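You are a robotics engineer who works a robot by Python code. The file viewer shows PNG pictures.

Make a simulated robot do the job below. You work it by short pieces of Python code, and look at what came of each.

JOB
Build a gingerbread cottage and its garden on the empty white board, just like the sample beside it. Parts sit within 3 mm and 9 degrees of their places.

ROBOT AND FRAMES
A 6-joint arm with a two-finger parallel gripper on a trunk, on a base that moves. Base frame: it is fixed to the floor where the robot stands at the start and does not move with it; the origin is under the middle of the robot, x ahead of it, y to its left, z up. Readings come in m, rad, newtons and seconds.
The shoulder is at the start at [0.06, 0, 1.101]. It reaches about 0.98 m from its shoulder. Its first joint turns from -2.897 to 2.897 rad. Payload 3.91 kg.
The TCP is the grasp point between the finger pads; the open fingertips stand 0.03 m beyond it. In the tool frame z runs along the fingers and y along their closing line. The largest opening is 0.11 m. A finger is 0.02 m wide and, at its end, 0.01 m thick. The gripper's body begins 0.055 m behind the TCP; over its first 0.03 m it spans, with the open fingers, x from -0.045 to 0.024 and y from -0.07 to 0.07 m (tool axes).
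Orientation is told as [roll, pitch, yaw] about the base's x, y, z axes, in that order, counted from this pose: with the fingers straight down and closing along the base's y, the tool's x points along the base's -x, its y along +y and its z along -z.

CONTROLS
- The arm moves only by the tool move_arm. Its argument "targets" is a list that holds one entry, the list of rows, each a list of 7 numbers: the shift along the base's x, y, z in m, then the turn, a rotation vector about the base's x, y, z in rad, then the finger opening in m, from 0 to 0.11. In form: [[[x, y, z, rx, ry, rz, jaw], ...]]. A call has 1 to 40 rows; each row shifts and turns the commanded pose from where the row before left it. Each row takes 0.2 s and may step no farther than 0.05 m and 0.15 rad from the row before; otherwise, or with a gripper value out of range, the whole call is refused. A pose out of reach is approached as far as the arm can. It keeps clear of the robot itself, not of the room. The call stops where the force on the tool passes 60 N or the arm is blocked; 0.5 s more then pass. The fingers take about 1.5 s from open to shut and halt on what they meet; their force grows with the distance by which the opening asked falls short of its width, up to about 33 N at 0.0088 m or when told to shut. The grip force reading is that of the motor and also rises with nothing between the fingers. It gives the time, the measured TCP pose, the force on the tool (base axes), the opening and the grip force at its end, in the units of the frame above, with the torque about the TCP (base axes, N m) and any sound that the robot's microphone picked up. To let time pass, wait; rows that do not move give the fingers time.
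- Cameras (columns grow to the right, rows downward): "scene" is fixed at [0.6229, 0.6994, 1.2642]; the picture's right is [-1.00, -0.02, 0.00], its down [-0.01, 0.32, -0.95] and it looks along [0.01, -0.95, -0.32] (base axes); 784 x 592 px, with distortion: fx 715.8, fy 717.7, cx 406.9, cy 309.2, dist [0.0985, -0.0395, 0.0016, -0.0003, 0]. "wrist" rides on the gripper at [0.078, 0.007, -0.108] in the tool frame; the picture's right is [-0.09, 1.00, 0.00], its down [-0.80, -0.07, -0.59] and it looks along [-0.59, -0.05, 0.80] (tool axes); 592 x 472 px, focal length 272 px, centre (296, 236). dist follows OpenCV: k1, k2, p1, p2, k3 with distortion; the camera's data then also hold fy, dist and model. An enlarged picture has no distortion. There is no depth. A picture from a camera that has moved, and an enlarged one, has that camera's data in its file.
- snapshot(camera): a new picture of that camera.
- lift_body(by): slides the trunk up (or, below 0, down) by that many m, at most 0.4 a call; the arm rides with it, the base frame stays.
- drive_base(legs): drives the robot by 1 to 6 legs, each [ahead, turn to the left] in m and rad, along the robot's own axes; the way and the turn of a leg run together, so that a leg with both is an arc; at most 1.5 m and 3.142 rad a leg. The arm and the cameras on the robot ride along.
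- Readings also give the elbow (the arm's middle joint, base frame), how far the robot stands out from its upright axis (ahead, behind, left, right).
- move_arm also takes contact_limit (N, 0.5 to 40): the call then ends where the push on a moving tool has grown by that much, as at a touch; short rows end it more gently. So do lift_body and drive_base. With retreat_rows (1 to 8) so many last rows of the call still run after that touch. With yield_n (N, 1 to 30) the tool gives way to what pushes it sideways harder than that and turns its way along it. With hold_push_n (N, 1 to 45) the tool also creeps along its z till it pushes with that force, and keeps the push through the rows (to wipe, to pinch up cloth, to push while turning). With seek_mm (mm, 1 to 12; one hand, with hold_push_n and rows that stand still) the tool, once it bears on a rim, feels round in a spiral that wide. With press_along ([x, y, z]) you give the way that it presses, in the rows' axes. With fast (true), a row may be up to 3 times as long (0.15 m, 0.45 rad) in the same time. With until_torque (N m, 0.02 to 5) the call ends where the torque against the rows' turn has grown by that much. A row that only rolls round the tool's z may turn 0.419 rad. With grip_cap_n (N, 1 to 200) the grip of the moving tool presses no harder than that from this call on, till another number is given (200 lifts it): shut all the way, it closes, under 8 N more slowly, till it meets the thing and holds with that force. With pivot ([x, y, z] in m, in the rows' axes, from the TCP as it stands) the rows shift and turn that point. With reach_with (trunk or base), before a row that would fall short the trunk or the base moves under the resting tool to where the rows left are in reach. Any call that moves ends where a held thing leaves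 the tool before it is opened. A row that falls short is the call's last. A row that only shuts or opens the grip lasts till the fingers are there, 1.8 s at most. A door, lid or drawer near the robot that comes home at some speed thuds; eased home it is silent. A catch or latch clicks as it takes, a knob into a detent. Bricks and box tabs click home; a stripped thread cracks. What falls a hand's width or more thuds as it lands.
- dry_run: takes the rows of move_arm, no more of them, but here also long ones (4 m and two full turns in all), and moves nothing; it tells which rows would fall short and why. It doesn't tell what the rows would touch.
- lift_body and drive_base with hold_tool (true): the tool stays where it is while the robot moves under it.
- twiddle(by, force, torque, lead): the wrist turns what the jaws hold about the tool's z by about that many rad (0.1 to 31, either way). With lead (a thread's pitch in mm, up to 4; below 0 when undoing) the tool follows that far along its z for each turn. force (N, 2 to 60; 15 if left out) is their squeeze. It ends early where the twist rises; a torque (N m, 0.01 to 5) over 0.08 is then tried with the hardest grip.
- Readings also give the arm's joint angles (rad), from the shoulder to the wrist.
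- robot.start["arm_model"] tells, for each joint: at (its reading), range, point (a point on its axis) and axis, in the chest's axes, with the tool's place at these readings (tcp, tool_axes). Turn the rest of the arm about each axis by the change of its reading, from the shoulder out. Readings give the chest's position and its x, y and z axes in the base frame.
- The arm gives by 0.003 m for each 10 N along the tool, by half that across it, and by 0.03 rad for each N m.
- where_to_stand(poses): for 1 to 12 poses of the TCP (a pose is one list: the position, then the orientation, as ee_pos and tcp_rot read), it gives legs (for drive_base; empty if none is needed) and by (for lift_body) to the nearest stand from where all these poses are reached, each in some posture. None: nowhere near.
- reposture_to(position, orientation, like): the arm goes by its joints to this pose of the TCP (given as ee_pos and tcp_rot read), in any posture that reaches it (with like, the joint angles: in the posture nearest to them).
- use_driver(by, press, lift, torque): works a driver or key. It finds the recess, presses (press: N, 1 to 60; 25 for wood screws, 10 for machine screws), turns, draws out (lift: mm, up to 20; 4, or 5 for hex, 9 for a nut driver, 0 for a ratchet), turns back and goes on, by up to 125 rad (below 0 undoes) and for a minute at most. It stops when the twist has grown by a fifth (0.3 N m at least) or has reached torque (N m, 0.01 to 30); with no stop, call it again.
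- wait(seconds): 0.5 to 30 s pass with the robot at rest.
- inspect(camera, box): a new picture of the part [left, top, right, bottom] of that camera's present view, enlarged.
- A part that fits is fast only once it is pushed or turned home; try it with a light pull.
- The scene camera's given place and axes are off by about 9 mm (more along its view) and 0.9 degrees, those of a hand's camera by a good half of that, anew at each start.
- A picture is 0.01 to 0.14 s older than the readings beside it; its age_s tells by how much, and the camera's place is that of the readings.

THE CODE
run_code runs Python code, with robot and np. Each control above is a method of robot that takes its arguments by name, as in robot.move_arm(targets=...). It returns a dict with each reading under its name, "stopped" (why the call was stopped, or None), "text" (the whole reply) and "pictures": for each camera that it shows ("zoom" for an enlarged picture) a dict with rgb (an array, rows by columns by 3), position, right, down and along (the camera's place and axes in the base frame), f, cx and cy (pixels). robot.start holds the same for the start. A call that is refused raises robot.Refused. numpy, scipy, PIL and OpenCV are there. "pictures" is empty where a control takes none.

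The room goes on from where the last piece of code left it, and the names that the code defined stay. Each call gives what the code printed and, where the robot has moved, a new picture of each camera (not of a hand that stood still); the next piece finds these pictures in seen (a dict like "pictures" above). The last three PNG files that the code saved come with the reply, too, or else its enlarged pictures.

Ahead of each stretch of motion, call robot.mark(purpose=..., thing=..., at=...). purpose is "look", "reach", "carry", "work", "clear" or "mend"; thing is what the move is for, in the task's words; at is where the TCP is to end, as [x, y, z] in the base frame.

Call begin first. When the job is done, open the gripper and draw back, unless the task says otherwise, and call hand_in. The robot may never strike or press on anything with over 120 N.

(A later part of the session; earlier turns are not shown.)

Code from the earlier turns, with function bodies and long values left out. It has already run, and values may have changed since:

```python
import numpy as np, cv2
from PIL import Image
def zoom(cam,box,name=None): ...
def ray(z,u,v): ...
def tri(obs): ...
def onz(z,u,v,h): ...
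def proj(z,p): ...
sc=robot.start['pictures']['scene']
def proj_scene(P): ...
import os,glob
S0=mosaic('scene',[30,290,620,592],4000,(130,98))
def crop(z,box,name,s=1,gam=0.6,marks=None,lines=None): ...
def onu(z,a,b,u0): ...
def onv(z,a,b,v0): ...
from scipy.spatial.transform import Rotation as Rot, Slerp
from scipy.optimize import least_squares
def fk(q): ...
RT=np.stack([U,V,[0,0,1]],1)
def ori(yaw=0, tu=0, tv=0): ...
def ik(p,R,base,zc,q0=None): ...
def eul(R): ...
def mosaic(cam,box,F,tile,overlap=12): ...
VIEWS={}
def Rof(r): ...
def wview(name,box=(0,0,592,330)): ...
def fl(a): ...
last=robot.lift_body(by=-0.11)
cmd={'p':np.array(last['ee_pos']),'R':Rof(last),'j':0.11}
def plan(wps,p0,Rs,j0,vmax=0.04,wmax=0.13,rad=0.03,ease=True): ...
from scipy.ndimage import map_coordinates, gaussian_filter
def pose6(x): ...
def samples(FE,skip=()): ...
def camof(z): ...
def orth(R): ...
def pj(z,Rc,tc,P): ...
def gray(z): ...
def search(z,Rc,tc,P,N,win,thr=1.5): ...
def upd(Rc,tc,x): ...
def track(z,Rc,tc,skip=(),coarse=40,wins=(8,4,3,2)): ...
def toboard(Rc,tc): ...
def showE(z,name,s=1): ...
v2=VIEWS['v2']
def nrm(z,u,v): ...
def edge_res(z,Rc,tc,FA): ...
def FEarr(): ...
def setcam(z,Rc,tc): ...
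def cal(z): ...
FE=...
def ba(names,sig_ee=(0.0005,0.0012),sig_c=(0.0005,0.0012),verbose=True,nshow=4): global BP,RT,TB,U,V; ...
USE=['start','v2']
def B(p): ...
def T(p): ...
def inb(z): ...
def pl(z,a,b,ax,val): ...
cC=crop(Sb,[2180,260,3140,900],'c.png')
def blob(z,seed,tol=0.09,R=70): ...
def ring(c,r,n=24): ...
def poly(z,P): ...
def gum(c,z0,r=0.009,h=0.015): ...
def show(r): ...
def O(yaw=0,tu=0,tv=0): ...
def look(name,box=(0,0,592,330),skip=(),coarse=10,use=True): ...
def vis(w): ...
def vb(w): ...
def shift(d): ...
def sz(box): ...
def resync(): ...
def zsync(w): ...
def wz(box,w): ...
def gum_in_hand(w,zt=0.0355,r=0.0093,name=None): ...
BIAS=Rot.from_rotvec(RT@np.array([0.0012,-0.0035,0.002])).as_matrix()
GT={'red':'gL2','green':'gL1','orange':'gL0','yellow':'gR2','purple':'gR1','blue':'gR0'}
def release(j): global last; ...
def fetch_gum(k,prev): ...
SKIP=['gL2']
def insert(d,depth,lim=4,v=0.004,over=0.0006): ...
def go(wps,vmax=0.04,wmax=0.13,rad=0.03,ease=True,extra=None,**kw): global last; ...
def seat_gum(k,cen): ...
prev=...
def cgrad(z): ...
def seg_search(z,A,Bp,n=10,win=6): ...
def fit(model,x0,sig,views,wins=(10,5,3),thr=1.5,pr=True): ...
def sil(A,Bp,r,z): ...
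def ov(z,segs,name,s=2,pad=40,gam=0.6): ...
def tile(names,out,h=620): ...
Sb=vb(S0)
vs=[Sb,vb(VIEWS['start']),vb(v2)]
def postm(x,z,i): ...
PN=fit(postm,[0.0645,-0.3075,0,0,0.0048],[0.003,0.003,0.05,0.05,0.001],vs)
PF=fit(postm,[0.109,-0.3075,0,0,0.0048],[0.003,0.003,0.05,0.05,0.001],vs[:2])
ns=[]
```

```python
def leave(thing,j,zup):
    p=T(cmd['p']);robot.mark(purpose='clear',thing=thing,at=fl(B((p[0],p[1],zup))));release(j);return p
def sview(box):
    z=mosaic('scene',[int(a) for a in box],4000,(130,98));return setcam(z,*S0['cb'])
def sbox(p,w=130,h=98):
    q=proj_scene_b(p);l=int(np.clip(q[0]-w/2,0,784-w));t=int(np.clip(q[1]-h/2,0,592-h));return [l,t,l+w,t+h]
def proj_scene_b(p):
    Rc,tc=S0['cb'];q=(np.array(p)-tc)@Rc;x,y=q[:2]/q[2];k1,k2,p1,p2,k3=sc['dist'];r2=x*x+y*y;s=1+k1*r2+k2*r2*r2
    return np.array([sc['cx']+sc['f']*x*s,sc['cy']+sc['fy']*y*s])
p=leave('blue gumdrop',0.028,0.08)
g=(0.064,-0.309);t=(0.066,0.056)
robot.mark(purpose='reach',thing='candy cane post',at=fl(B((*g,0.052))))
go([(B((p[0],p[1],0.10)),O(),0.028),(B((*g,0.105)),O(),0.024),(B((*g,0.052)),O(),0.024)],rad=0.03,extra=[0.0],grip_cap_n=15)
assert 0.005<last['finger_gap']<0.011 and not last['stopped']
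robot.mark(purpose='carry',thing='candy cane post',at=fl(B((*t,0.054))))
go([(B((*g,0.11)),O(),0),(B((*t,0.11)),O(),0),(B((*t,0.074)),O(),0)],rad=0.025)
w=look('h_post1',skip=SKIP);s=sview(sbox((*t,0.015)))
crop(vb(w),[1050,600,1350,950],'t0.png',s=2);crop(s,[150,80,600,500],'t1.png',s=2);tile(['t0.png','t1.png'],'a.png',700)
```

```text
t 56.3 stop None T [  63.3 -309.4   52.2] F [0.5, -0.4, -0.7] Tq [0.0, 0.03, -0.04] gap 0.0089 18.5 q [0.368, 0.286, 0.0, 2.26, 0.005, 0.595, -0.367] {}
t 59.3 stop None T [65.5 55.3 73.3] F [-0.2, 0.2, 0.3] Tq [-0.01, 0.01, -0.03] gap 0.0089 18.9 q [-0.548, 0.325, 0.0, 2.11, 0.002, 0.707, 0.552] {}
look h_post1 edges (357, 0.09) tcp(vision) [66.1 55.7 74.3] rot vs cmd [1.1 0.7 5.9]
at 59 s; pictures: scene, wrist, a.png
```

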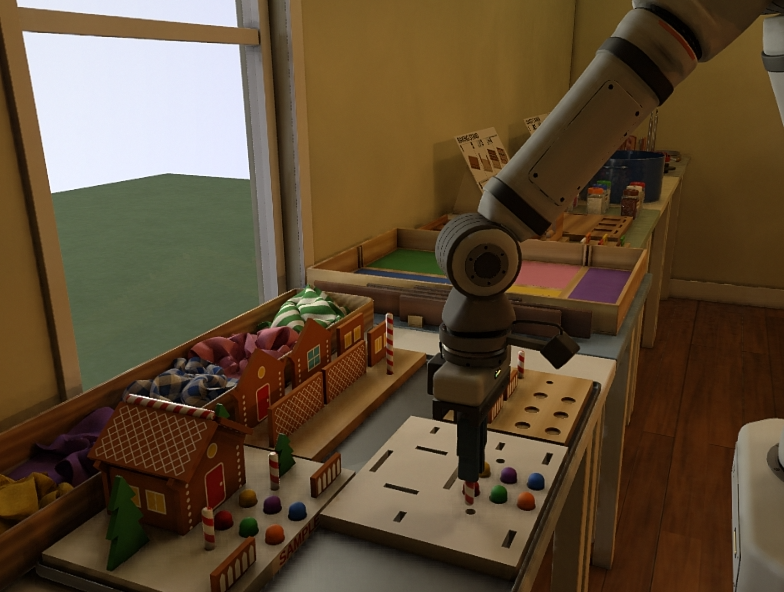

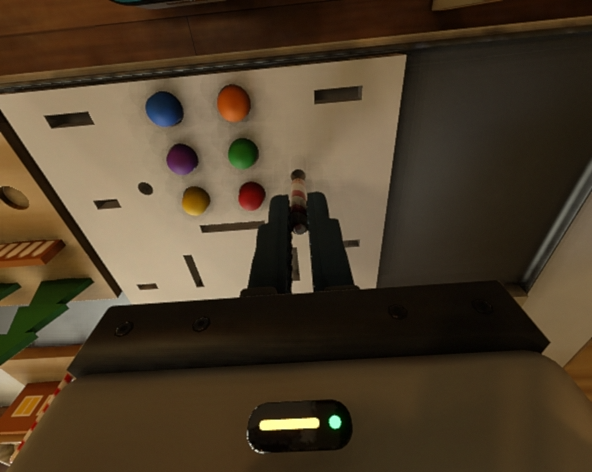

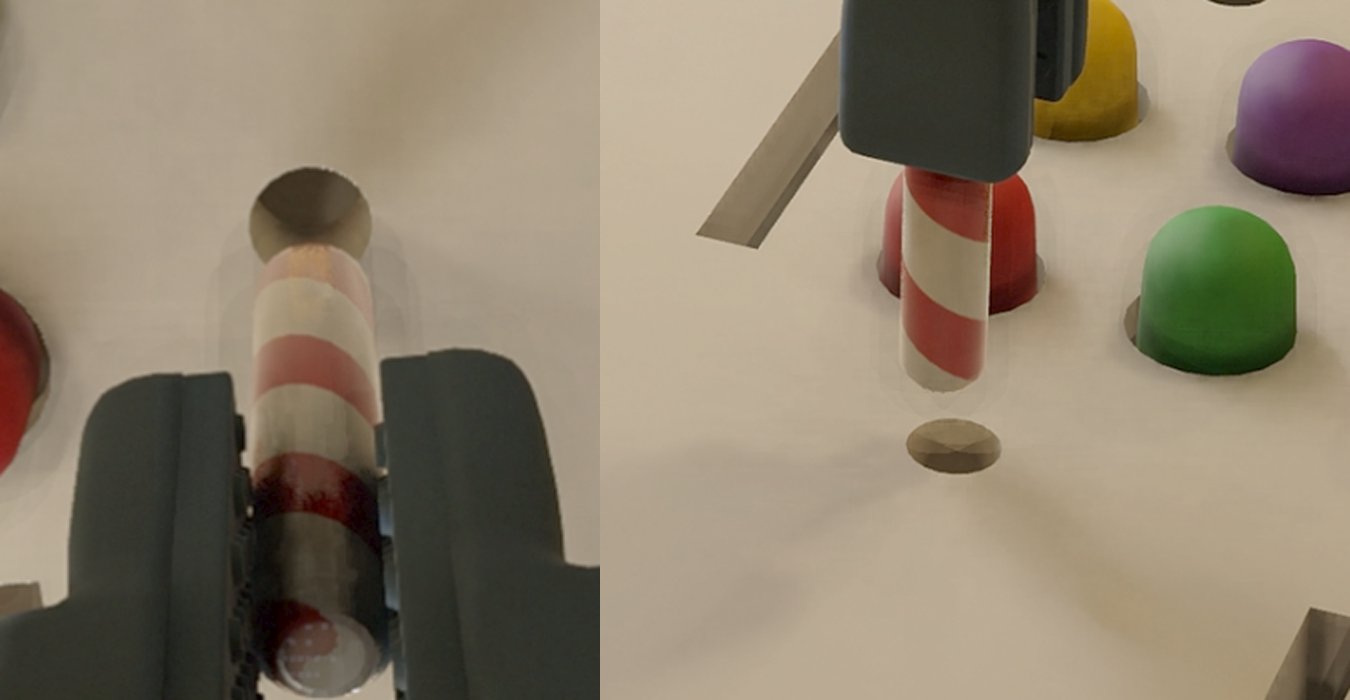

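```python
def held_post(w,s):
    Rt,tt=vis(w);z0=tt[2]-0.060;z1=tt[2]-0.038
    def m(x,z,i): return sil(np.array([x[0],x[1],z0]),np.array([x[0]+x[2]*0.022,x[1]+x[3]*0.022,z1]),x[4],z)
    x=fit(m,[tt[0]+0.001,tt[1],0,0,0.005],[0.002,0.0005,0.01,0.005,0.0002],[s,vb(w)],wins=(8,4,3))
    for i,z in enumerate([s,vb(w)]): ov(z,m(x,z,i),f't{i}.png',s=3)
    tile(['t0.png','t1.png'],'a.png',500);return x
x=held_post(w,s)
c=crop(s,[150,80,600,500],'t1.png',s=2);os.remove('t1.png')
print('foot',pl(c,(941-600)*840/700,382*840/700,1,x[1]))
```

```text
fit [67.72 55.88 -3.19  1.57  5.03] sd [0.11 0.08 7.53 4.41 0.05] n 40 rms 0.54
foot [0.0678 0.0559 0.008 ]
at 59 s; pictures: a.png
```

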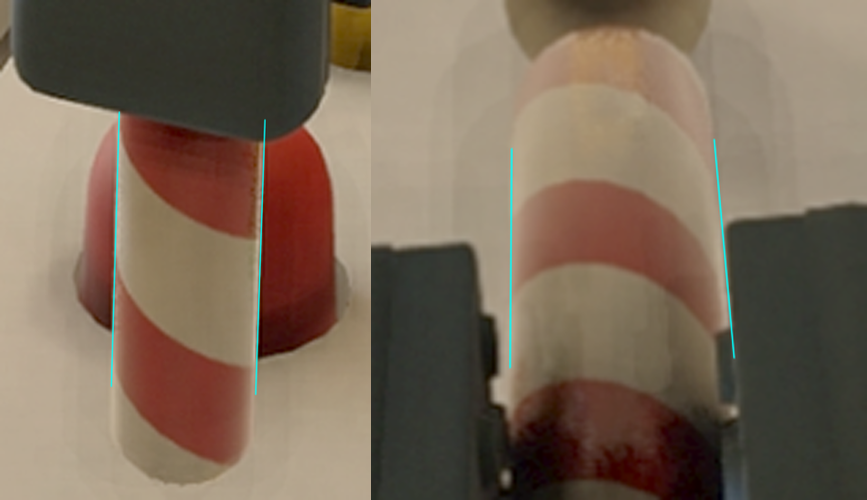

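```python
insert((t[0]-x[0],t[1]-x[1],0.008),vis(w)[1][2]-0.008-0.054,lim=5,v=0.005)
SKIP.append('pL');w=look('p_post1',skip=SKIP,use=False)
if last['stopped']: zsync(w)
s=sview(sbox((*t,0.015)));crop(s,[150,80,600,500],'a.png',s=1.5);
```

```text
t 60.7 stop None T [63.2 56.5 54.2] F [-0.8, 1.3, 0.6] Tq [0.0, 0.0, 0.01] gap 0.0089 18.6 q [-0.55, 0.361, 0.0, 2.131, 0.003, 0.649, 0.552] {}
look p_post1 edges (292, 0.09) tcp(vision) [63.9 55.5 53.7] rot vs cmd [2.9 0.  5.8]
at 61 s; pictures: scene, wrist, a.png
```

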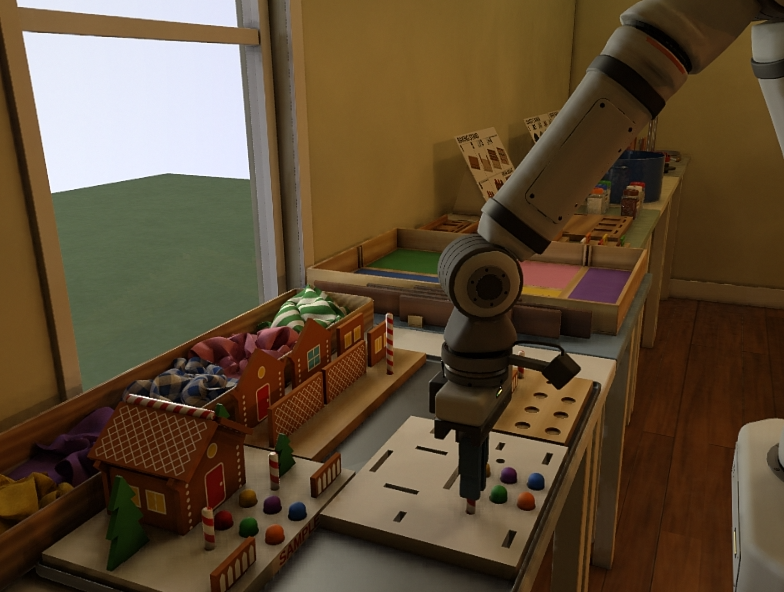

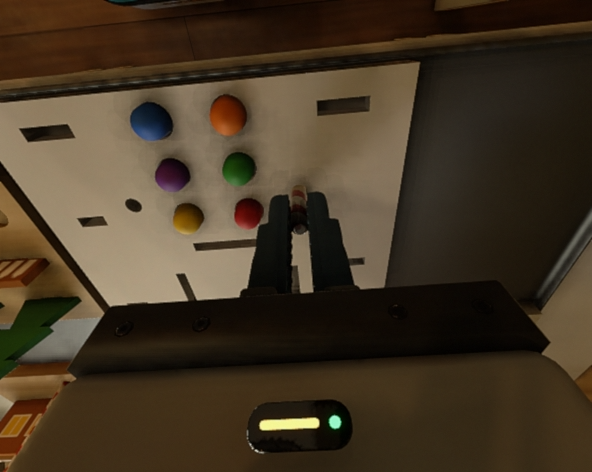

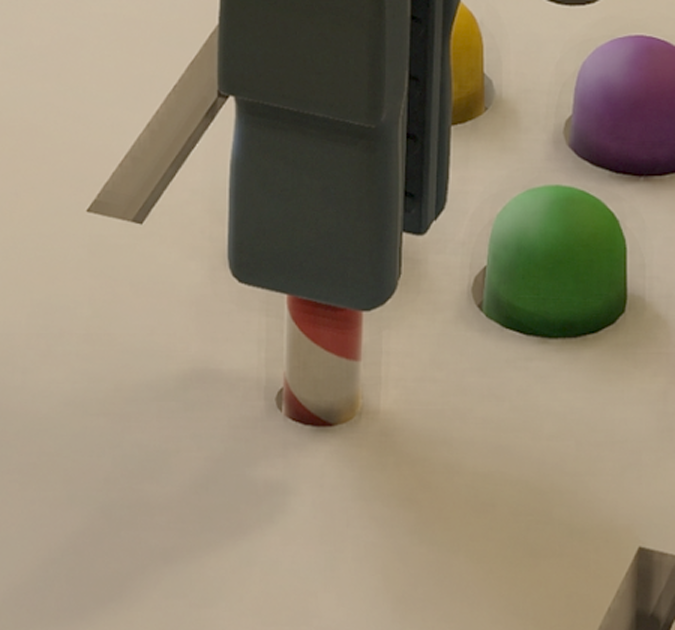

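```python
p=leave('candy cane post',0.02,0.09)
g=(0.110,-0.3093);t=(0.066,-0.056)
robot.mark(purpose='reach',thing='second candy cane post',at=fl(B((*g,0.052))))
go([(B((p[0],p[1],0.11)),O(),0.02),(B((*g,0.11)),O(),0.024),(B((*g,0.052)),O(),0.024)],rad=0.028,extra=[0.0],grip_cap_n=15)
assert 0.005<last['finger_gap']<0.011 and not last['stopped']
robot.mark(purpose='carry',thing='second candy cane post',at=fl(B((*t,0.054))))
go([(B((*g,0.115)),O(),0),(B((0.07,-0.22,0.112)),O(),0),(B((*t,0.105)),O(),0),(B((*t,0.072)),O(),0)],rad=0.028)
w=look('h_post2',skip=SKIP);s=sview(sbox((*t,0.015)));x=held_post(w,s)
```

```text
t 65.5 stop None T [ 110.8 -309.2   52.1] F [0.2, 0.7, 0.5] Tq [0.03, -0.01, 0.01] gap 0.009 19.0 q [0.332, 0.368, 0.0, 2.122, 0.003, 0.653, -0.33] {}
t 67.9 stop None T [ 67.  -55.8  70.1] F [0.3, -0.5, -0.7] Tq [0.0, -0.01, -0.01] gap 0.009 19.1 q [-0.295, 0.243, 0.0, 2.253, 0.003, 0.648, 0.297] {}
look h_post2 edges (290, 0.08) tcp(vision) [ 66.3 -57.1  70.9] rot vs cmd [1.  2.5 6.5]
  fit [ 67.45 -56.85  -0.06  -0.68   4.99] sd [0.23 0.08 9.9  4.51 0.06] n 25 rms 0.5
at 68 s; pictures: scene, wrist, a.png
```

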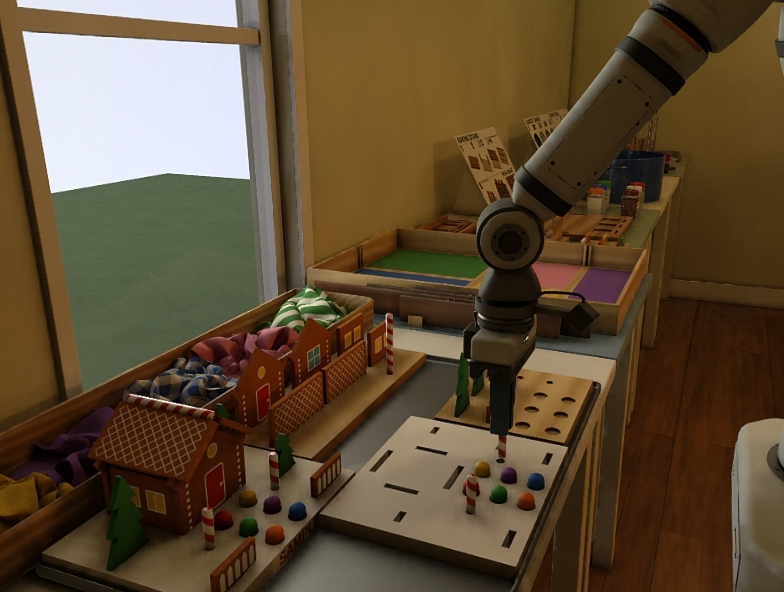

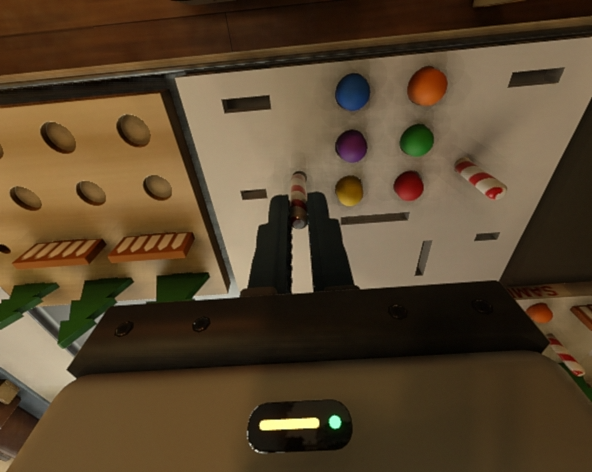

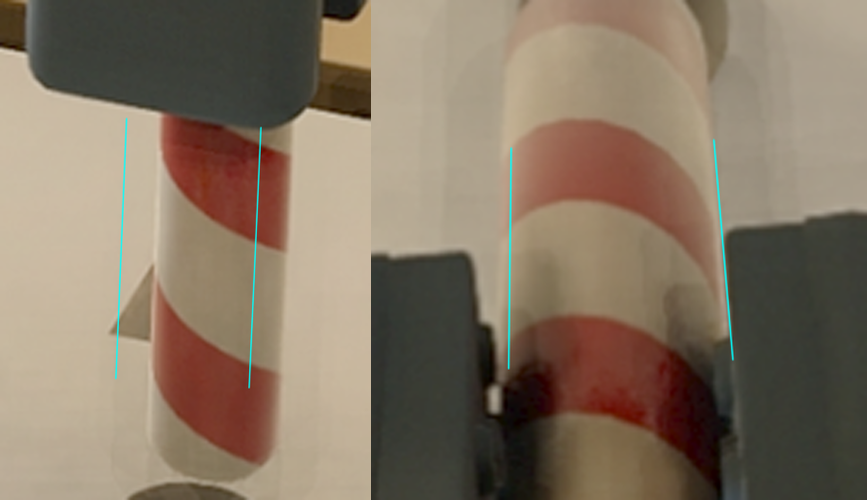

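```python
Rt,tt=vis(w);z0=tt[2]-0.060;z1=tt[2]-0.038
def m(x,z,i): return sil(np.array([x[0],x[1],z0]),np.array([x[0]+x[2]*0.022,x[1]+x[3]*0.022,z1]),x[4],z)
x=fit(m,[0.065,tt[1],0,0,0.005],[0.002,0.0005,0.01,0.005,0.0002],[s,vb(w)],wins=(6,4,3))
for i,z in enumerate([s,vb(w)]): ov(z,m(x,z,i),f't{i}.png',s=3)
tile(['t0.png','t1.png'],'a.png',500)
```

```text
fit [ 64.84 -56.79  -0.7    1.33   4.77] sd [0.12 0.07 7.16 4.35 0.04] n 44 rms 0.56
at 68 s; pictures: a.png
```

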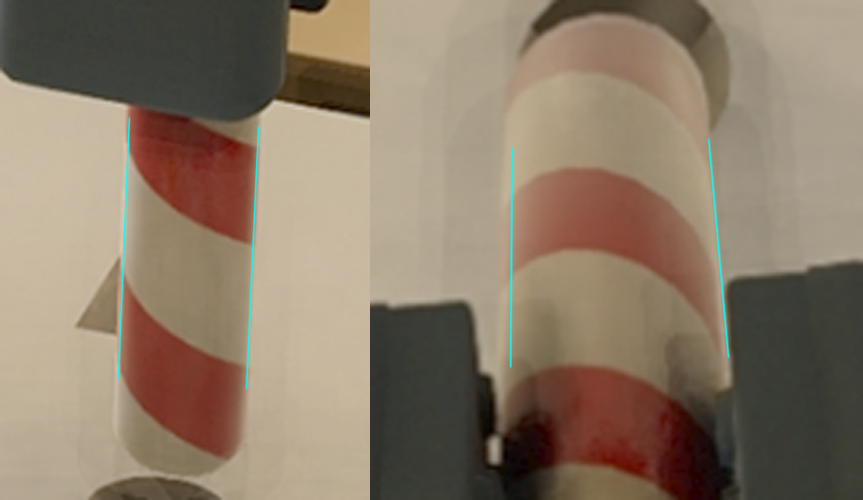

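```python
insert((0.0011,0.0008,0.0045),vis(w)[1][2]-0.0045-0.054,lim=5,v=0.005)
SKIP.append('pR');w=look('p_post2',skip=SKIP,use=False)
if last['stopped']: zsync(w)
hp=vb(VIEWS['h_post2'])
wf=crop(hp,[0,850,950,1334],'b.png',s=1.3,gam=0.7)
s=sview(sbox((*t,0.015)));crop(s,[150,80,600,500],'a.png',s=1.2);
```

```text
t 69.1 stop None T [ 67.4 -57.5  55.3] F [-0.2, -0.1, -0.2] Tq [-0.02, -0.02, -0.01] gap 0.009 19.1 q [-0.298, 0.279, 0.0, 2.26, 0.005, 0.602, 0.297] {}
look p_post2 edges (269, 0.09) tcp(vision) [ 67.7 -55.7  54.8] rot vs cmd [2.5 1.9 6.7]
at 69 s; pictures: scene, wrist, b.png, a.png
```

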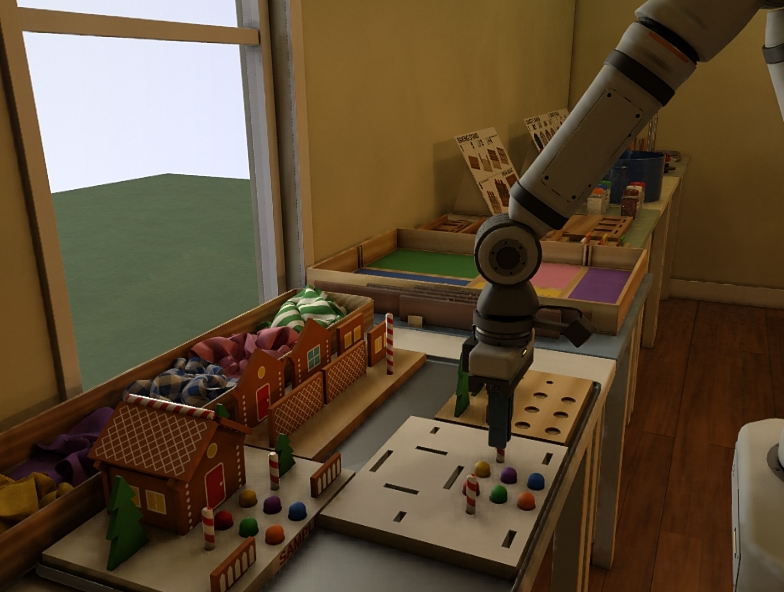

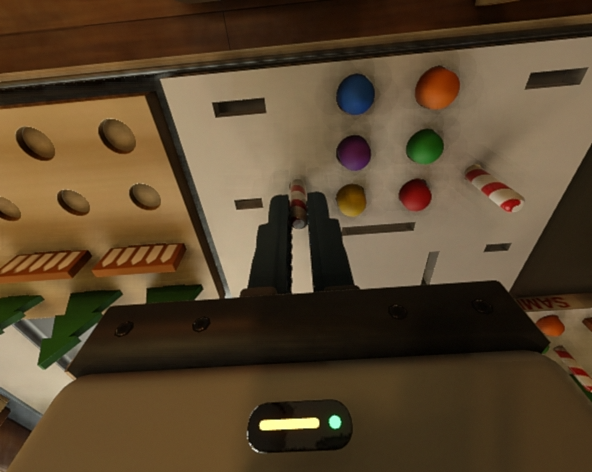

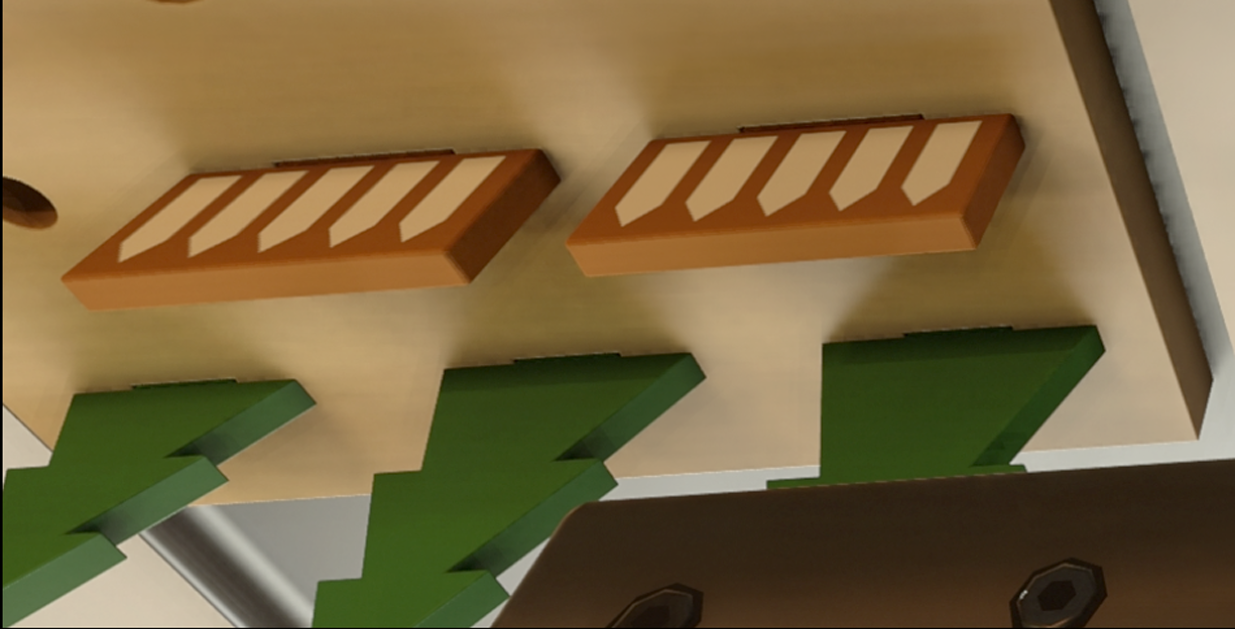

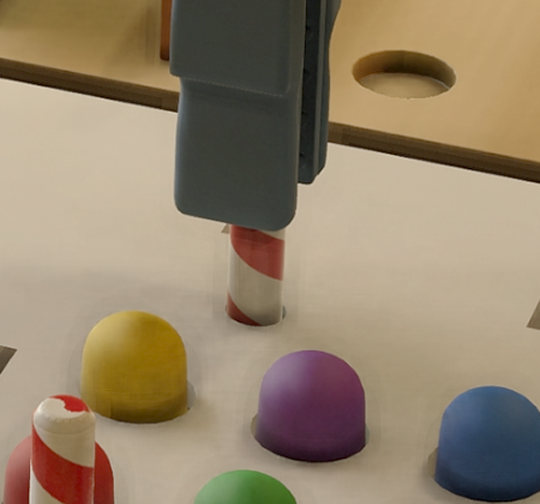

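```python
cC=crop(Sb,[2180,260,3140,900],'c.png');os.remove('c.png')
for n,pts in {'fence1':[(1014,113),(653,141)],'fence2':[(541,149),(190,176)],'big':[(1097,325),(823,344)],'med':[(691,353),(444,370)],'small':[(296,379),(74,394)],
 'slot f1':[(921,114),(739,127)],'slot f2':[(453,149),(274,162)],'slot big':[(1012,325),(903,333)],'slot med':[(621,353),(513,360)],'slot small':[(235,379),(131,386)]}.items():
    a,b=[pl(wf,*q,2,-0.002)*1000 for q in pts];print(n,a.round(1),b.round(1),'mid',((a+b)/2).round(1),'len',round(a[1]-b[1],1))
print('fence top',pl(wf,963,216,0,0.1055),pl(wf,566,243,0,0.1055),pl(wf,977,249,0,0.1125))
ut=0.1495
for n,pts in {'big':[(174,450),(192,329),(184,327),(202,216),(195,213),(214,94),(218,93),(233,173),(225,181),(238,263),(227,277),(240,371)],
 'med':[(267,333),(284,243),(277,243),(292,160),(285,160),(301,69),(305,67),(317,124),(310,131),(320,190),(310,203),(321,269)],
 'small':[(351,229),(364,166),(357,166),(371,107),(365,107),(379,43),(382,41),(390,77),(385,84),(393,122),(386,132),(395,176)]}.items():
    print(n,[tuple((pl(cC,*q,0,ut)[1:]*1000).round(1).tolist()) for q in pts])
print(pl(wf,1097,325,0,ut),pl(wf,1024,465,0,ut),pl(wf,767,481,0,ut),pl(wf,820,477,0,ut))
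print('med',[(pl(wf,*q,0,ut)[1:]*1000).round(1) for q in [(691,353),(552,461),(602,459),(447,572),(493,570),(318,583),(363,578),(374,475),(423,470),(444,370)]])
print('small',[(pl(wf,*q,0,ut)[1:]*1000).round(1) for q in [(296,379),(165,458),(206,456),(64,533),(103,533),(50,466),(74,394)]])
```

```text
fence1 [ 106.1 -145.4   -2. ] [ 106.3 -202.9   -2. ] mid [ 106.2 -174.1   -2. ] len 57.5
fence2 [ 106.2 -220.9   -2. ] [ 106.4 -278.4   -2. ] mid [ 106.3 -249.6   -2. ] len 57.5
big [ 151.2 -144.8   -2. ] [ 151.3 -193.4   -2. ] mid [ 151.3 -169.1   -2. ] len 48.6
med [ 151.4 -217.1   -2. ] [ 151.4 -261.9   -2. ] mid [ 151.4 -239.5   -2. ] len 44.8
small [ 151.2 -288.9   -2. ] [ 151.2 -330.1   -2. ] mid [ 151.2 -309.5   -2. ] len 41.2
slot f1 [ 105.  -159.7   -2. ] [ 104.9 -188.5   -2. ] mid [ 104.9 -174.1   -2. ] len 28.8
slot f2 [ 105.  -234.5   -2. ] [ 105.  -263.6   -2. ] mid [ 105. -249.   -2.] len 29.1
slot big [ 149.9 -159.4   -2. ] [ 150.  -178.7   -2. ] mid [ 150.  -169.1   -2. ] len 19.3
slot med [ 150.2 -229.2   -2. ] [ 150.2 -248.7   -2. ] mid [ 150.2 -238.9   -2. ] len 19.5
slot small [ 150.2 -299.5   -2. ] [ 150.2 -318.8   -2. ] mid [ 150.2 -309.2   -2. ] len 19.2
fence top [ 0.1055 -0.1448  0.0237] [ 0.1055 -0.2021  0.0234] [ 0.1125 -0.1454  0.0225]
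big [(-140.8, 0.4), (-152.1, 27.7), (-146.1, 30.8), (-157.6, 55.2), (-152.3, 58.2), (-164.4, 84.4), (-167.4, 83.6), (-180.5, 57.5), (-174.4, 57.8), (-186.4, 30.8), (-178.0, 30.6), (-190.4, -0.7)]
med [(-211.9, 0.5), (-224.0, 20.8), (-218.0, 23.3), (-228.6, 42.3), (-222.6, 44.6), (-233.9, 65.5), (-237.3, 64.9), (-249.5, 44.4), (-243.5, 44.7), (-254.2, 23.7), (-245.6, 23.4), (-257.6, -0.6)]
small [(-284.4, 0.1), (-294.7, 14.8), (-287.9, 17.4), (-299.3, 30.5), (-293.5, 32.7), (-304.7, 47.4), (-307.6, 46.9), (-317.0, 32.8), (-312.3, 32.5), (-321.9, 17.5), (-315.2, 17.0), (-326.1, -0.6)]
[ 0.1495 -0.1439 -0.0001] [ 0.1495 -0.1476  0.0304] [ 0.1495 -0.1883  0.0303] [ 0.1495 -0.1799  0.0302]
med [array([-215.3,    0. ]), array([-226.8,   23.2]), array([-218.4,   23.4]), array([-230.9,   44.1]), array([-223.7,   44.3]), array([-250.4,   44.7]), array([-243.8,   44.3]), array([-256.1,   23.7]), array([-248.2,   23.3]), array([-259.5,    0.1])]
small [array([-286.5,   -0.2]), array([-296.7,   16.9]), array([-289.5,   17.1]), array([-301.3,   31.8]), array([-294.4,   32.3]), array([-316.6,   17. ]), array([-327.3,   -0.2])]
at 69 s; pictures: none, as the robot has not moved
```

```python
from matplotlib.path import Path as MPath
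```

```text
Traceback (most recent call last):
  File "code39", line 2, in <module>
    from matplotlib.path import Path as MPath
ModuleNotFoundError: No module named 'matplotlib'
at 69 s; pictures: none, as the robot has not moved
```

```python
def inpoly(pg,q):
    x,y=q[...,0],q[...,1];c=np.zeros(x.shape,bool)
    for (x1,y1),(x2,y2) in zip(pg,np.roll(pg,-1,0)):
        if y1!=y2: c^=((y1>y)!=(y2>y))&(x<(x2-x1)*(y-y1)/(y2-y1)+x1)
    return c
def sym(half): h=np.array(half,float)/1000;return np.r_[h,(h*[-1,1])[::-1]] if h[-1,0]>0 else np.r_[h,(h*[-1,1])[-2::-1]]
def prism_pts(pg,t,step=0.003,counts=None):
    P=[];Tn=[];cn=[]
    for i,(a,b) in enumerate(zip(pg,np.roll(pg,-1,0))):
        L=np.linalg.norm(b-a);n=counts[i] if counts is not None else int(np.clip(L/step,1,14));cn.append(n)
        d=(b-a)/max(L,1e-9);m=min(0.0015/max(L,1e-9),0.4)
        for f in (np.linspace(m,1-m,n) if n>1 else [0.5]):
            q=a+f*(b-a)
            for sg in(1,-1): P.append([q[0],sg*t/2,q[1]]);Tn.append([d[0],0,d[1]])
        for y in(-0.25,0,0.25): P.append([a[0],y*t,a[1]]);Tn.append([0,1,0])
    return np.array(P),np.array(Tn),cn
def hit_prism(P,c,pg,t,R,o):
    p=(P-o)@R;cc=(c-o)@R;d=cc-p;d/=np.linalg.norm(d,axis=1)[:,None]
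    s=np.r_[np.arange(0.0004,0.01,0.0004),np.arange(0.01,0.15,0.001)];X=p[:,None]+s[None,:,None]*d[:,None]
    return ((abs(X[...,1])<t/2-1e-5)&inpoly(pg,X[...,[0,2]])).any(1)
def hit_hand(P,c,Rt,tt,gap):
    p=(P-tt)@Rt;cc=(c-tt)@Rt;d=cc-p;D=np.linalg.norm(d,axis=1);d/=D[:,None]
    s=np.arange(0.0,0.25,0.001);X=p[:,None]+s[None,:,None]*d[:,None];x,y,z=X[...,0],abs(X[...,1]),X[...,2]
    f=(abs(x)<0.0115)&(y>gap/2-0.0006)&(z<0.031)&(y<gap/2+np.where(z>0.008,0.012,0.019))&(z>-0.06)
    f|=(abs(x)<0.016)&(y>gap/2-0.002)&(y<gap/2+0.024)&(z<-0.038)&(z>-0.06)
    f|=(x>-0.046)&(x<0.026)&(y<0.075)&(z<-0.053)&(z>-0.3)
    return (f&(s[None]<D[:,None]-0.02)).any(1)
def pt_search(z,P,Tn,win):
    c=cgrad(z);a=proj(z,P);t=proj(z,P+1e-4*Tn)-a;t/=np.linalg.norm(t,axis=1)[:,None];n=np.c_[-t[:,1],t[:,0]]
    s=np.arange(-win-1,win+1.01,0.5);pr=0
    for o in(-1.5,0,1.5):
        X=a[:,None]+s[None,:,None]*n[:,None]+o*t[:,None]
        pr=pr+np.stack([map_coordinates(c[...,k],[X[...,1],X[...,0]],order=1,mode='nearest') for k in range(3)],-1)/3
    d=np.linalg.norm(pr[:,2:]-pr[:,:-2],axis=2);ss=s[1:-1];k=d[:,1:-1].argmax(1)+1;r=np.arange(len(k))
    y0,y1,y2=d[r,k-1],d[r,k],d[r,k+1];off=np.clip(0.5*(y0-y2)/np.minimum(y0-2*y1+y2,-1e-6),-1,1)*0.5
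    h,w_=c.shape[:2];ins=(a[:,0]>win+3)&(a[:,1]>win+3)&(a[:,0]<w_-win-3)&(a[:,1]<h-win-3)
    return a+(ss[k]+off)[:,None]*n,n,y1*((y1>=y0)&(y1>=y2)&ins)
def pfit(shape,R0_,o0,sig,views,s0=(),ssig=(),hands=None,occ=(),zmin=None,wins=(8,4,2.5),thr=1.5,name='a.png',h=560,pr=True):
    """shape(s)->(polygon,thickness); pose offset x[:3] (part axes), x[3:6] rotation"""
    x0=np.r_[np.zeros(6),s0];sg=np.r_[sig,ssig];x=x0.copy();cn=prism_pts(*shape(x0[6:]))[2]
    def geo(x):
        R,o=upd(R0_,np.array(o0),x);pg,t=shape(x[6:]);P,Tn,_=prism_pts(pg,t,counts=cn);return P@R.T+o,Tn@R.T,pg,t,R,o
    for win in wins:
        P,Tn,pg,t,R,o=geo(x);obs=[];viss=[]
        for i,z in enumerate(views):
            m=~hit_prism(P,z['position'],pg,t,R,o)
            if hands and hands[i] is not None: m&=~hit_hand(P,z['position'],*hands[i])
            for oc in occ: m&=~hit_prism(P,z['position'],*oc)
            if zmin is not None: m&=P[:,2]>zmin
            m&=((P-z['position'])@z['along'])>0.02
            e,n,st=pt_search(z,P,Tn,win);viss.append(m);m=m&(st>thr);obs.append((m,e[m],n[m]))
        fs=max(0.9,win/4)
        def f(y):
            P=geo(y)[0];r=np.concatenate([((proj(z,P[m])-e)*n).sum(1) for z,(m,e,n) in zip(views,obs)])
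            return np.r_[np.sign(r)*np.sqrt(np.log1p((r/fs)**2))*0.6,(y-x0)/sg]
        s=least_squares(f,x,x_scale=sg,max_nfev=20);x=s.x
    P,Tn,pg,t,R,o=geo(x);sd=np.sqrt(np.diag(np.linalg.inv(s.jac.T@s.jac)))
    if pr: print('  at',(o*1000).round(2),'rot',(Rot.from_matrix(R@R0_.T).as_rotvec()*1000).round(1),'shape',(x[6:]*1000).round(2),'sd',(sd*1000).round(1),'n',[int(a[0].sum()) for a in obs],'rms',round(float(np.sqrt(np.mean(s.fun**2))),2))
    if name:
        ns=[]
        for i,(z,m) in enumerate(zip(views,viss)):
            q=proj(z,P[m]);hh,ww=z['rgb'].shape[:2];k=(q[:,0]>0)&(q[:,1]>0)&(q[:,0]<ww)&(q[:,1]<hh)
            if k.sum()<3: continue
            l,tp=q[k].min(0)-35;r,b=q[k].max(0)+35
            crop(z,[l,tp,r,b],f't{i}.png',s=h/(b-tp),lines=list(zip(proj(z,P[m]-0.0007*Tn[m]),proj(z,P[m]+0.0007*Tn[m]))));ns.append(f't{i}.png')
        tile(ns,name,h)
    return R,o,x[6:]
RV=np.array([[0,-1,0],[1,0,0],[0,0,1.]])   # plate along v
RU=np.eye(3)                                # plate along u
TAB=0.011
def fence(s): L,Hh,t=s[:3];tb=s[3]*1000 if len(s)>3 else TAB*1000;return sym([(14,-tb),(14,0),(L*500,0),(L*500,Hh*1000)]),t
def tree(s):
    W,Hh=s[0]*1000,s[1]*1000;tb=s[3]*1000 if len(s)>3 else TAB*1000
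    return sym([(9,-tb),(9,0),(W,0),(0.475*W,0.36*Hh),(0.83*W,0.36*Hh),(0.3*W,0.68*Hh),(0.58*W,0.68*Hh),(1.6,Hh)]),s[2]
sg=[0.001,0.001,0.0005,0.02,0.005,0.01]
PARTS={}
vs=[Sb,hp]
PARTS['fence1']=pfit(fence,RV,(0.109,-0.174,-0.002),sg,vs+[vb(v2)],[0.058,0.025,0.007],[0.002,0.002,0.0005],zmin=-0.0025,name='a.png',h=300)
PARTS['fence2']=pfit(fence,RV,(0.109,-0.249,-0.002),sg,vs,[0.058,0.025,0.007],[0.002,0.002,0.0005],zmin=-0.0025,name=None)
hh=[None,(*vis(VIEWS['h_post2']),0.009)]
PARTS['big']=pfit(tree,RV,(0.154,-0.169,-0.002),sg,vs,[0.0245,0.086,0.007],[0.002,0.002,0.0005],hands=hh,zmin=-0.0025,name='b.png',h=450)
PARTS['med']=pfit(tree,RV,(0.154,-0.239,-0.002),sg,vs,[0.0225,0.067,0.007],[0.002,0.002,0.0005],hands=hh,zmin=-0.0025,name=None)
PARTS['small']=pfit(tree,RV,(0.154,-0.309,-0.002),sg,vs,[0.0205,0.049,0.007],[0.002,0.002,0.0005],hands=hh,zmin=-0.0025,name='c.png',h=450)
```

```text
at [ 108.97 -174.12   -1.8 ] rot [0.6 3.1 3.2] shape [57.59 24.66  6.4 ] sd [0.1 0.1 0.2 5.8 2.8 2.1 0.1 0.2 0.1] n [66, 68, 70] rms 0.43
  at [ 109.17 -249.49   -1.93] rot [0.7 0.8 3.4] shape [57.9  24.48  6.42] sd [0.2 0.2 0.2 6.2 4.  3.5 0.4 0.2 0.1] n [67, 65] rms 0.41
  at [ 154.05 -169.22   -1.86] rot [-1.1 -1.4 -2.2] shape [24.34 84.58  6.48] sd [0.2 0.1 0.2 2.2 4.  3.7 0.1 0.3 0.1] n [120, 28] rms 0.3
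  at [ 154.03 -239.26   -1.87] rot [-0.5 -0.5 -2.3] shape [22.47 65.58  6.46] sd [0.2 0.1 0.2 2.9 4.3 4.5 0.2 0.3 0.1] n [96, 27] rms 0.3
  at [ 154.01 -309.27   -1.86] rot [ 0.2  0.5 -2.7] shape [20.73 47.82  6.36] sd [0.3 0.2 0.2 4.  4.4 5.4 0.2 0.3 0.1] n [76, 52] rms 0.37
at 69 s; pictures: a.png, b.png, c.png
```

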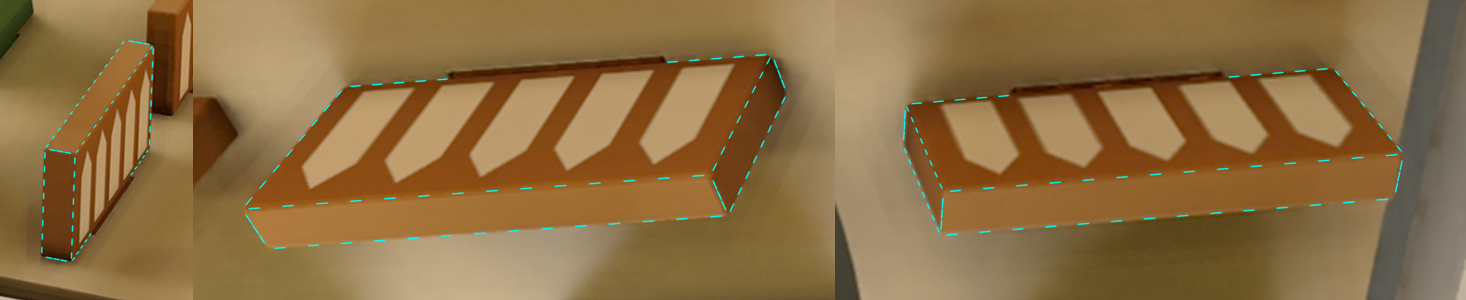

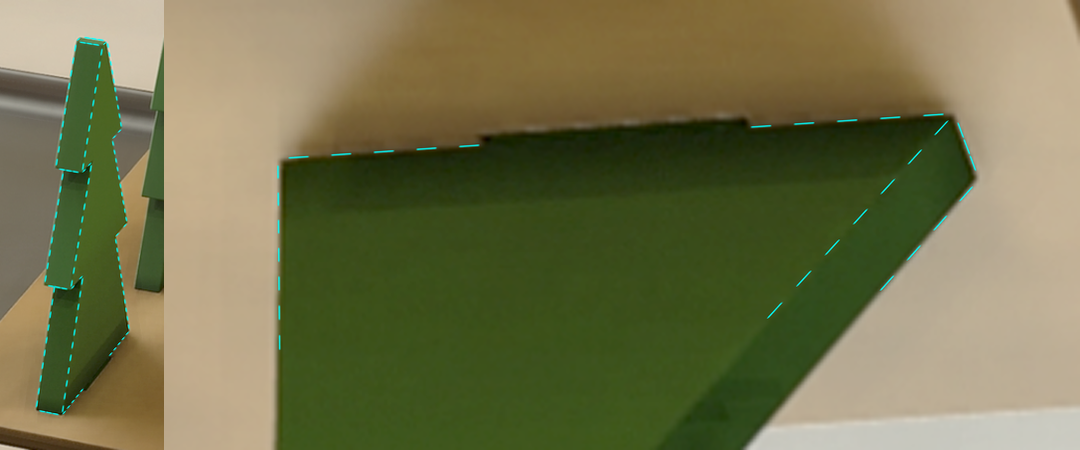

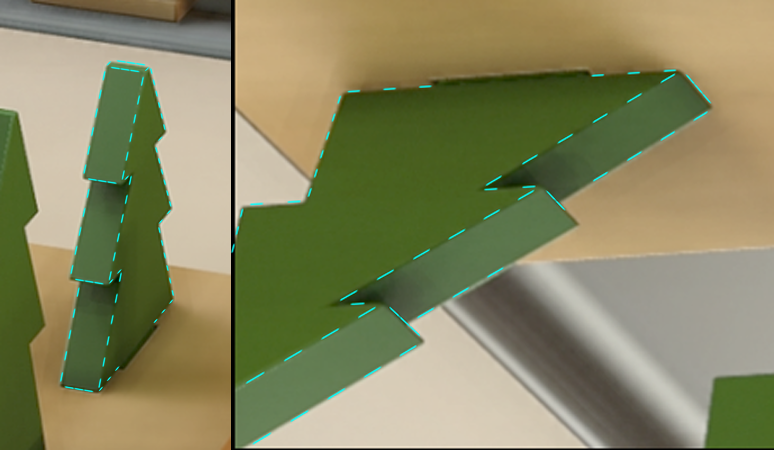

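```python
def upd_bias(w,gain=1.0):
    global BIAS
    Rt=vis(w)[0];e=Rot.from_matrix(RT@Rt@(BIAS.T@cmd['R']).T).as_rotvec()
    nom=BIAS.T@cmd['R'];BIAS=Rot.from_rotvec(-gain*e).as_matrix()@BIAS
ba(USE,verbose=False);upd_bias(VIEWS['p_post2'],0.85)
HELD={}
def grab(thing,part,wps,yaw,jaw,rad=0.03,cap=15):
    """wps: board points, the last is the TCP at the grasp; yaw per point"""
    robot.mark(purpose='reach',thing=thing,at=fl(B(wps[-1])))
    go([(B(q),O(y),j) for q,y,j in zip(wps,yaw,jaw)],rad=rad,extra=[0.0],grip_cap_n=cap)
    assert 0.003<last['finger_gap']<0.008 and not last['stopped']
    Rt=RT.T@ori(yaw[-1]);R,o,s=PARTS[part];rel=Rt.T@(o-np.array(wps[-1]));rel[1]=0
    HELD.update(part=part,rel=rel,Rrel=Rt.T@RV,s=s)
def measure(name,shape,slot,s0=None,ssig=None,sw=130,sh=98,sig=(0.002,0.0004,0.0015,0.005,0.02,0.005),wins=(10,5,2.5),occ=(),zc=0.02):
    w=look(name,skip=SKIP);Rt,tt=vis(w);s=sview(sbox((*FE[slot][1:3],zc),sw,sh));hd=(Rt,tt,last['finger_gap'])
    s0=HELD['s'] if s0 is None else s0;ssig=[0.0002]*len(s0) if ssig is None else ssig
    R,o,sh_=pfit(shape,Rt@HELD['Rrel'],tt+Rt@HELD['rel'],sig,[s,vb(w)],s0,ssig,hands=[hd,hd],wins=wins,occ=occ)
    HELD.update(w=w,sv=s,R=R,o=o,fit=sh_);print('  rel',(Rt.T@(o-tt)*1000).round(2),'expected',(HELD['rel']*1000).round(2))
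    return R,o,sh_
p=leave('second candy cane post',0.02,0.09)
g=(0.109,-0.174,0.038)
grab('fence','fence1',[(p[0],p[1],0.10),(0.09,-0.12,0.115),(g[0],g[1],0.10),g],[0,55,90,90],[0.02,0.022,0.022,0.022],rad=0.025)
t=FE['fenceL'][1:3]
robot.mark(purpose='carry',thing='fence',at=fl(B((*t,0.04))))
go([(B((g[0],g[1],0.115)),O(90),0),(B((0.03,-0.04,0.11)),O(90),0),(B((*t,0.10)),O(90),0),(B((*t,0.058)),O(90),0)],rad=0.03)
R,o,s_=measure('h_fence1',fence,'fenceL',[0.0578,0.0246,0.0065,0.011],[0.0002,0.0002,0.0002,0.002])
```

```text
t 74.8 stop None T [ 109.6 -176.    38.1] F [-0.3, 0.7, -0.2] Tq [-0.01, -0.02, -0.03] gap 0.006 29.9 q [0.01, 0.354, 0.0, 2.204, -0.009, 0.581, -1.557] {}
t 77.5 stop None T [16.3 83.1 59.2] F [-0.1, 0.0, -0.6] Tq [0.02, -0.02, 0.0] gap 0.0063 17.4 q [-0.672, 0.309, 0.0, 2.194, -0.009, 0.639, -0.874] {}
look h_fence1 edges (147, 0.06) tcp(vision) [16.8 82.9 59.2] rot vs cmd [-6.  -2.  -5.4]
  at [16.83 83.69 19.61] rot [12.8  0.5 -2.5] shape [57.8  24.58  6.81  8.94] sd [0.3 0.1 0.2 3.1 7.1 1.7 0.2 0.2 0.1 0.3] n [44, 44] rms 0.49
  rel [-1.07  0.04 39.56] expected [ 0.12  0.   39.8 ]
at 77 s; pictures: scene, wrist, a.png
```

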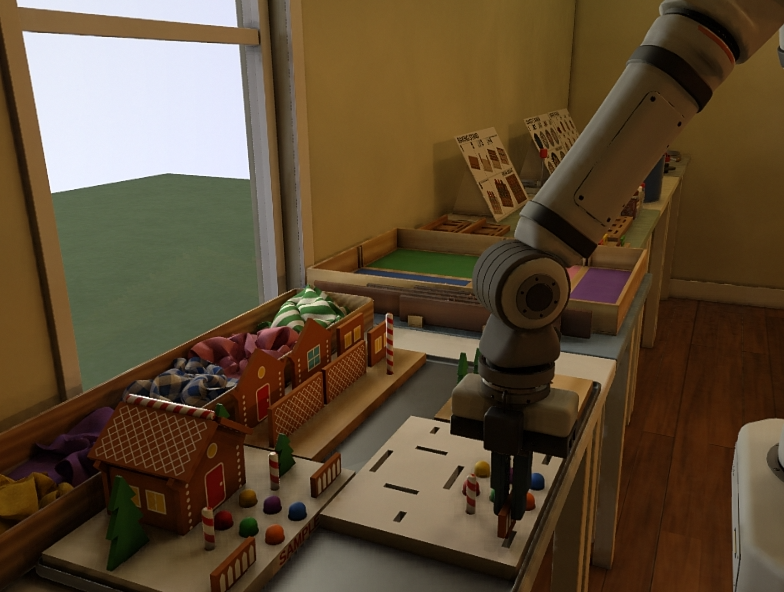

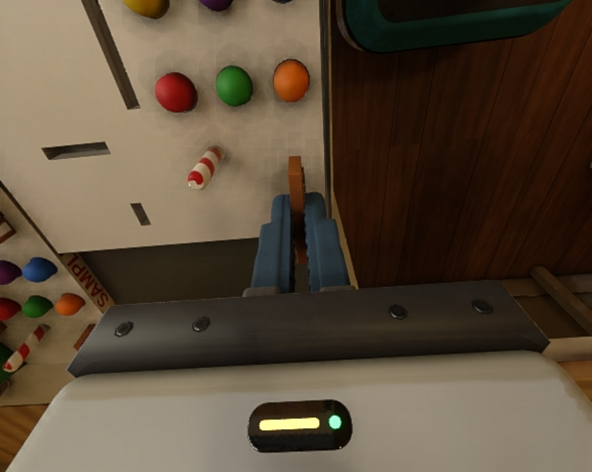

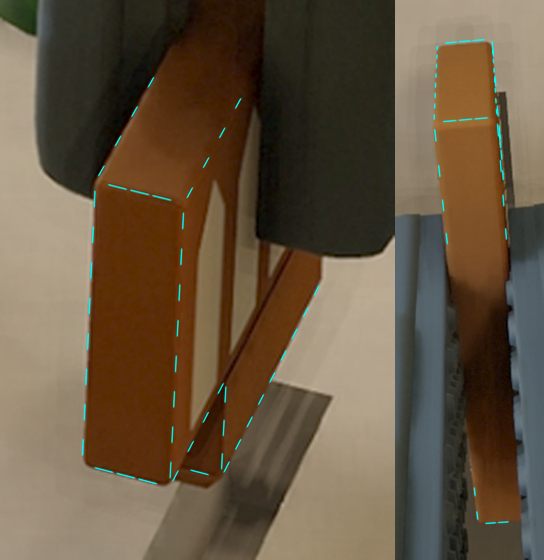

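```python
ba(USE,nshow=2)
w=HELD['w'];print(vis(w)[1]*1000)
z=sz([485,500,535,550]);cT=crop(z,[0,0,784,592],'a.png',gam=0.45);showE(w,'b.png',0.7);
```

```text
board [0.4812 0.0111 0.8218] [ -0.0016  -0.0075 -22.8515] sd [0.2 0.1 0.6 0.4 0.4 0.7] chi2 157.5 dof 158
hand d [-3.7 -3.7 -0.7  1.4  7.4  5.3] sd [0.1 0.3 0.5 0.5 0.6 0.6] M [ 0.0813  0.0043 -0.1078] fg [0.0096 0.0007 0.0297]
   h_post2 ee-true [ 0.7  1.3 -0.7] [ 1.8 -0.2  1.1] cam-true [-0.6 -0.5  1. ] [-0.9  0.1  0.6]
   h_fence1 ee-true [-0.3  0.  -0.1] [ 1.6 -2.4 -0.5] cam-true [0.3 0.5 0.8] [0.1 1.3 0.1]
[16.7875 83.0249 58.9098]
at 77 s; pictures: a.png, b.png
```

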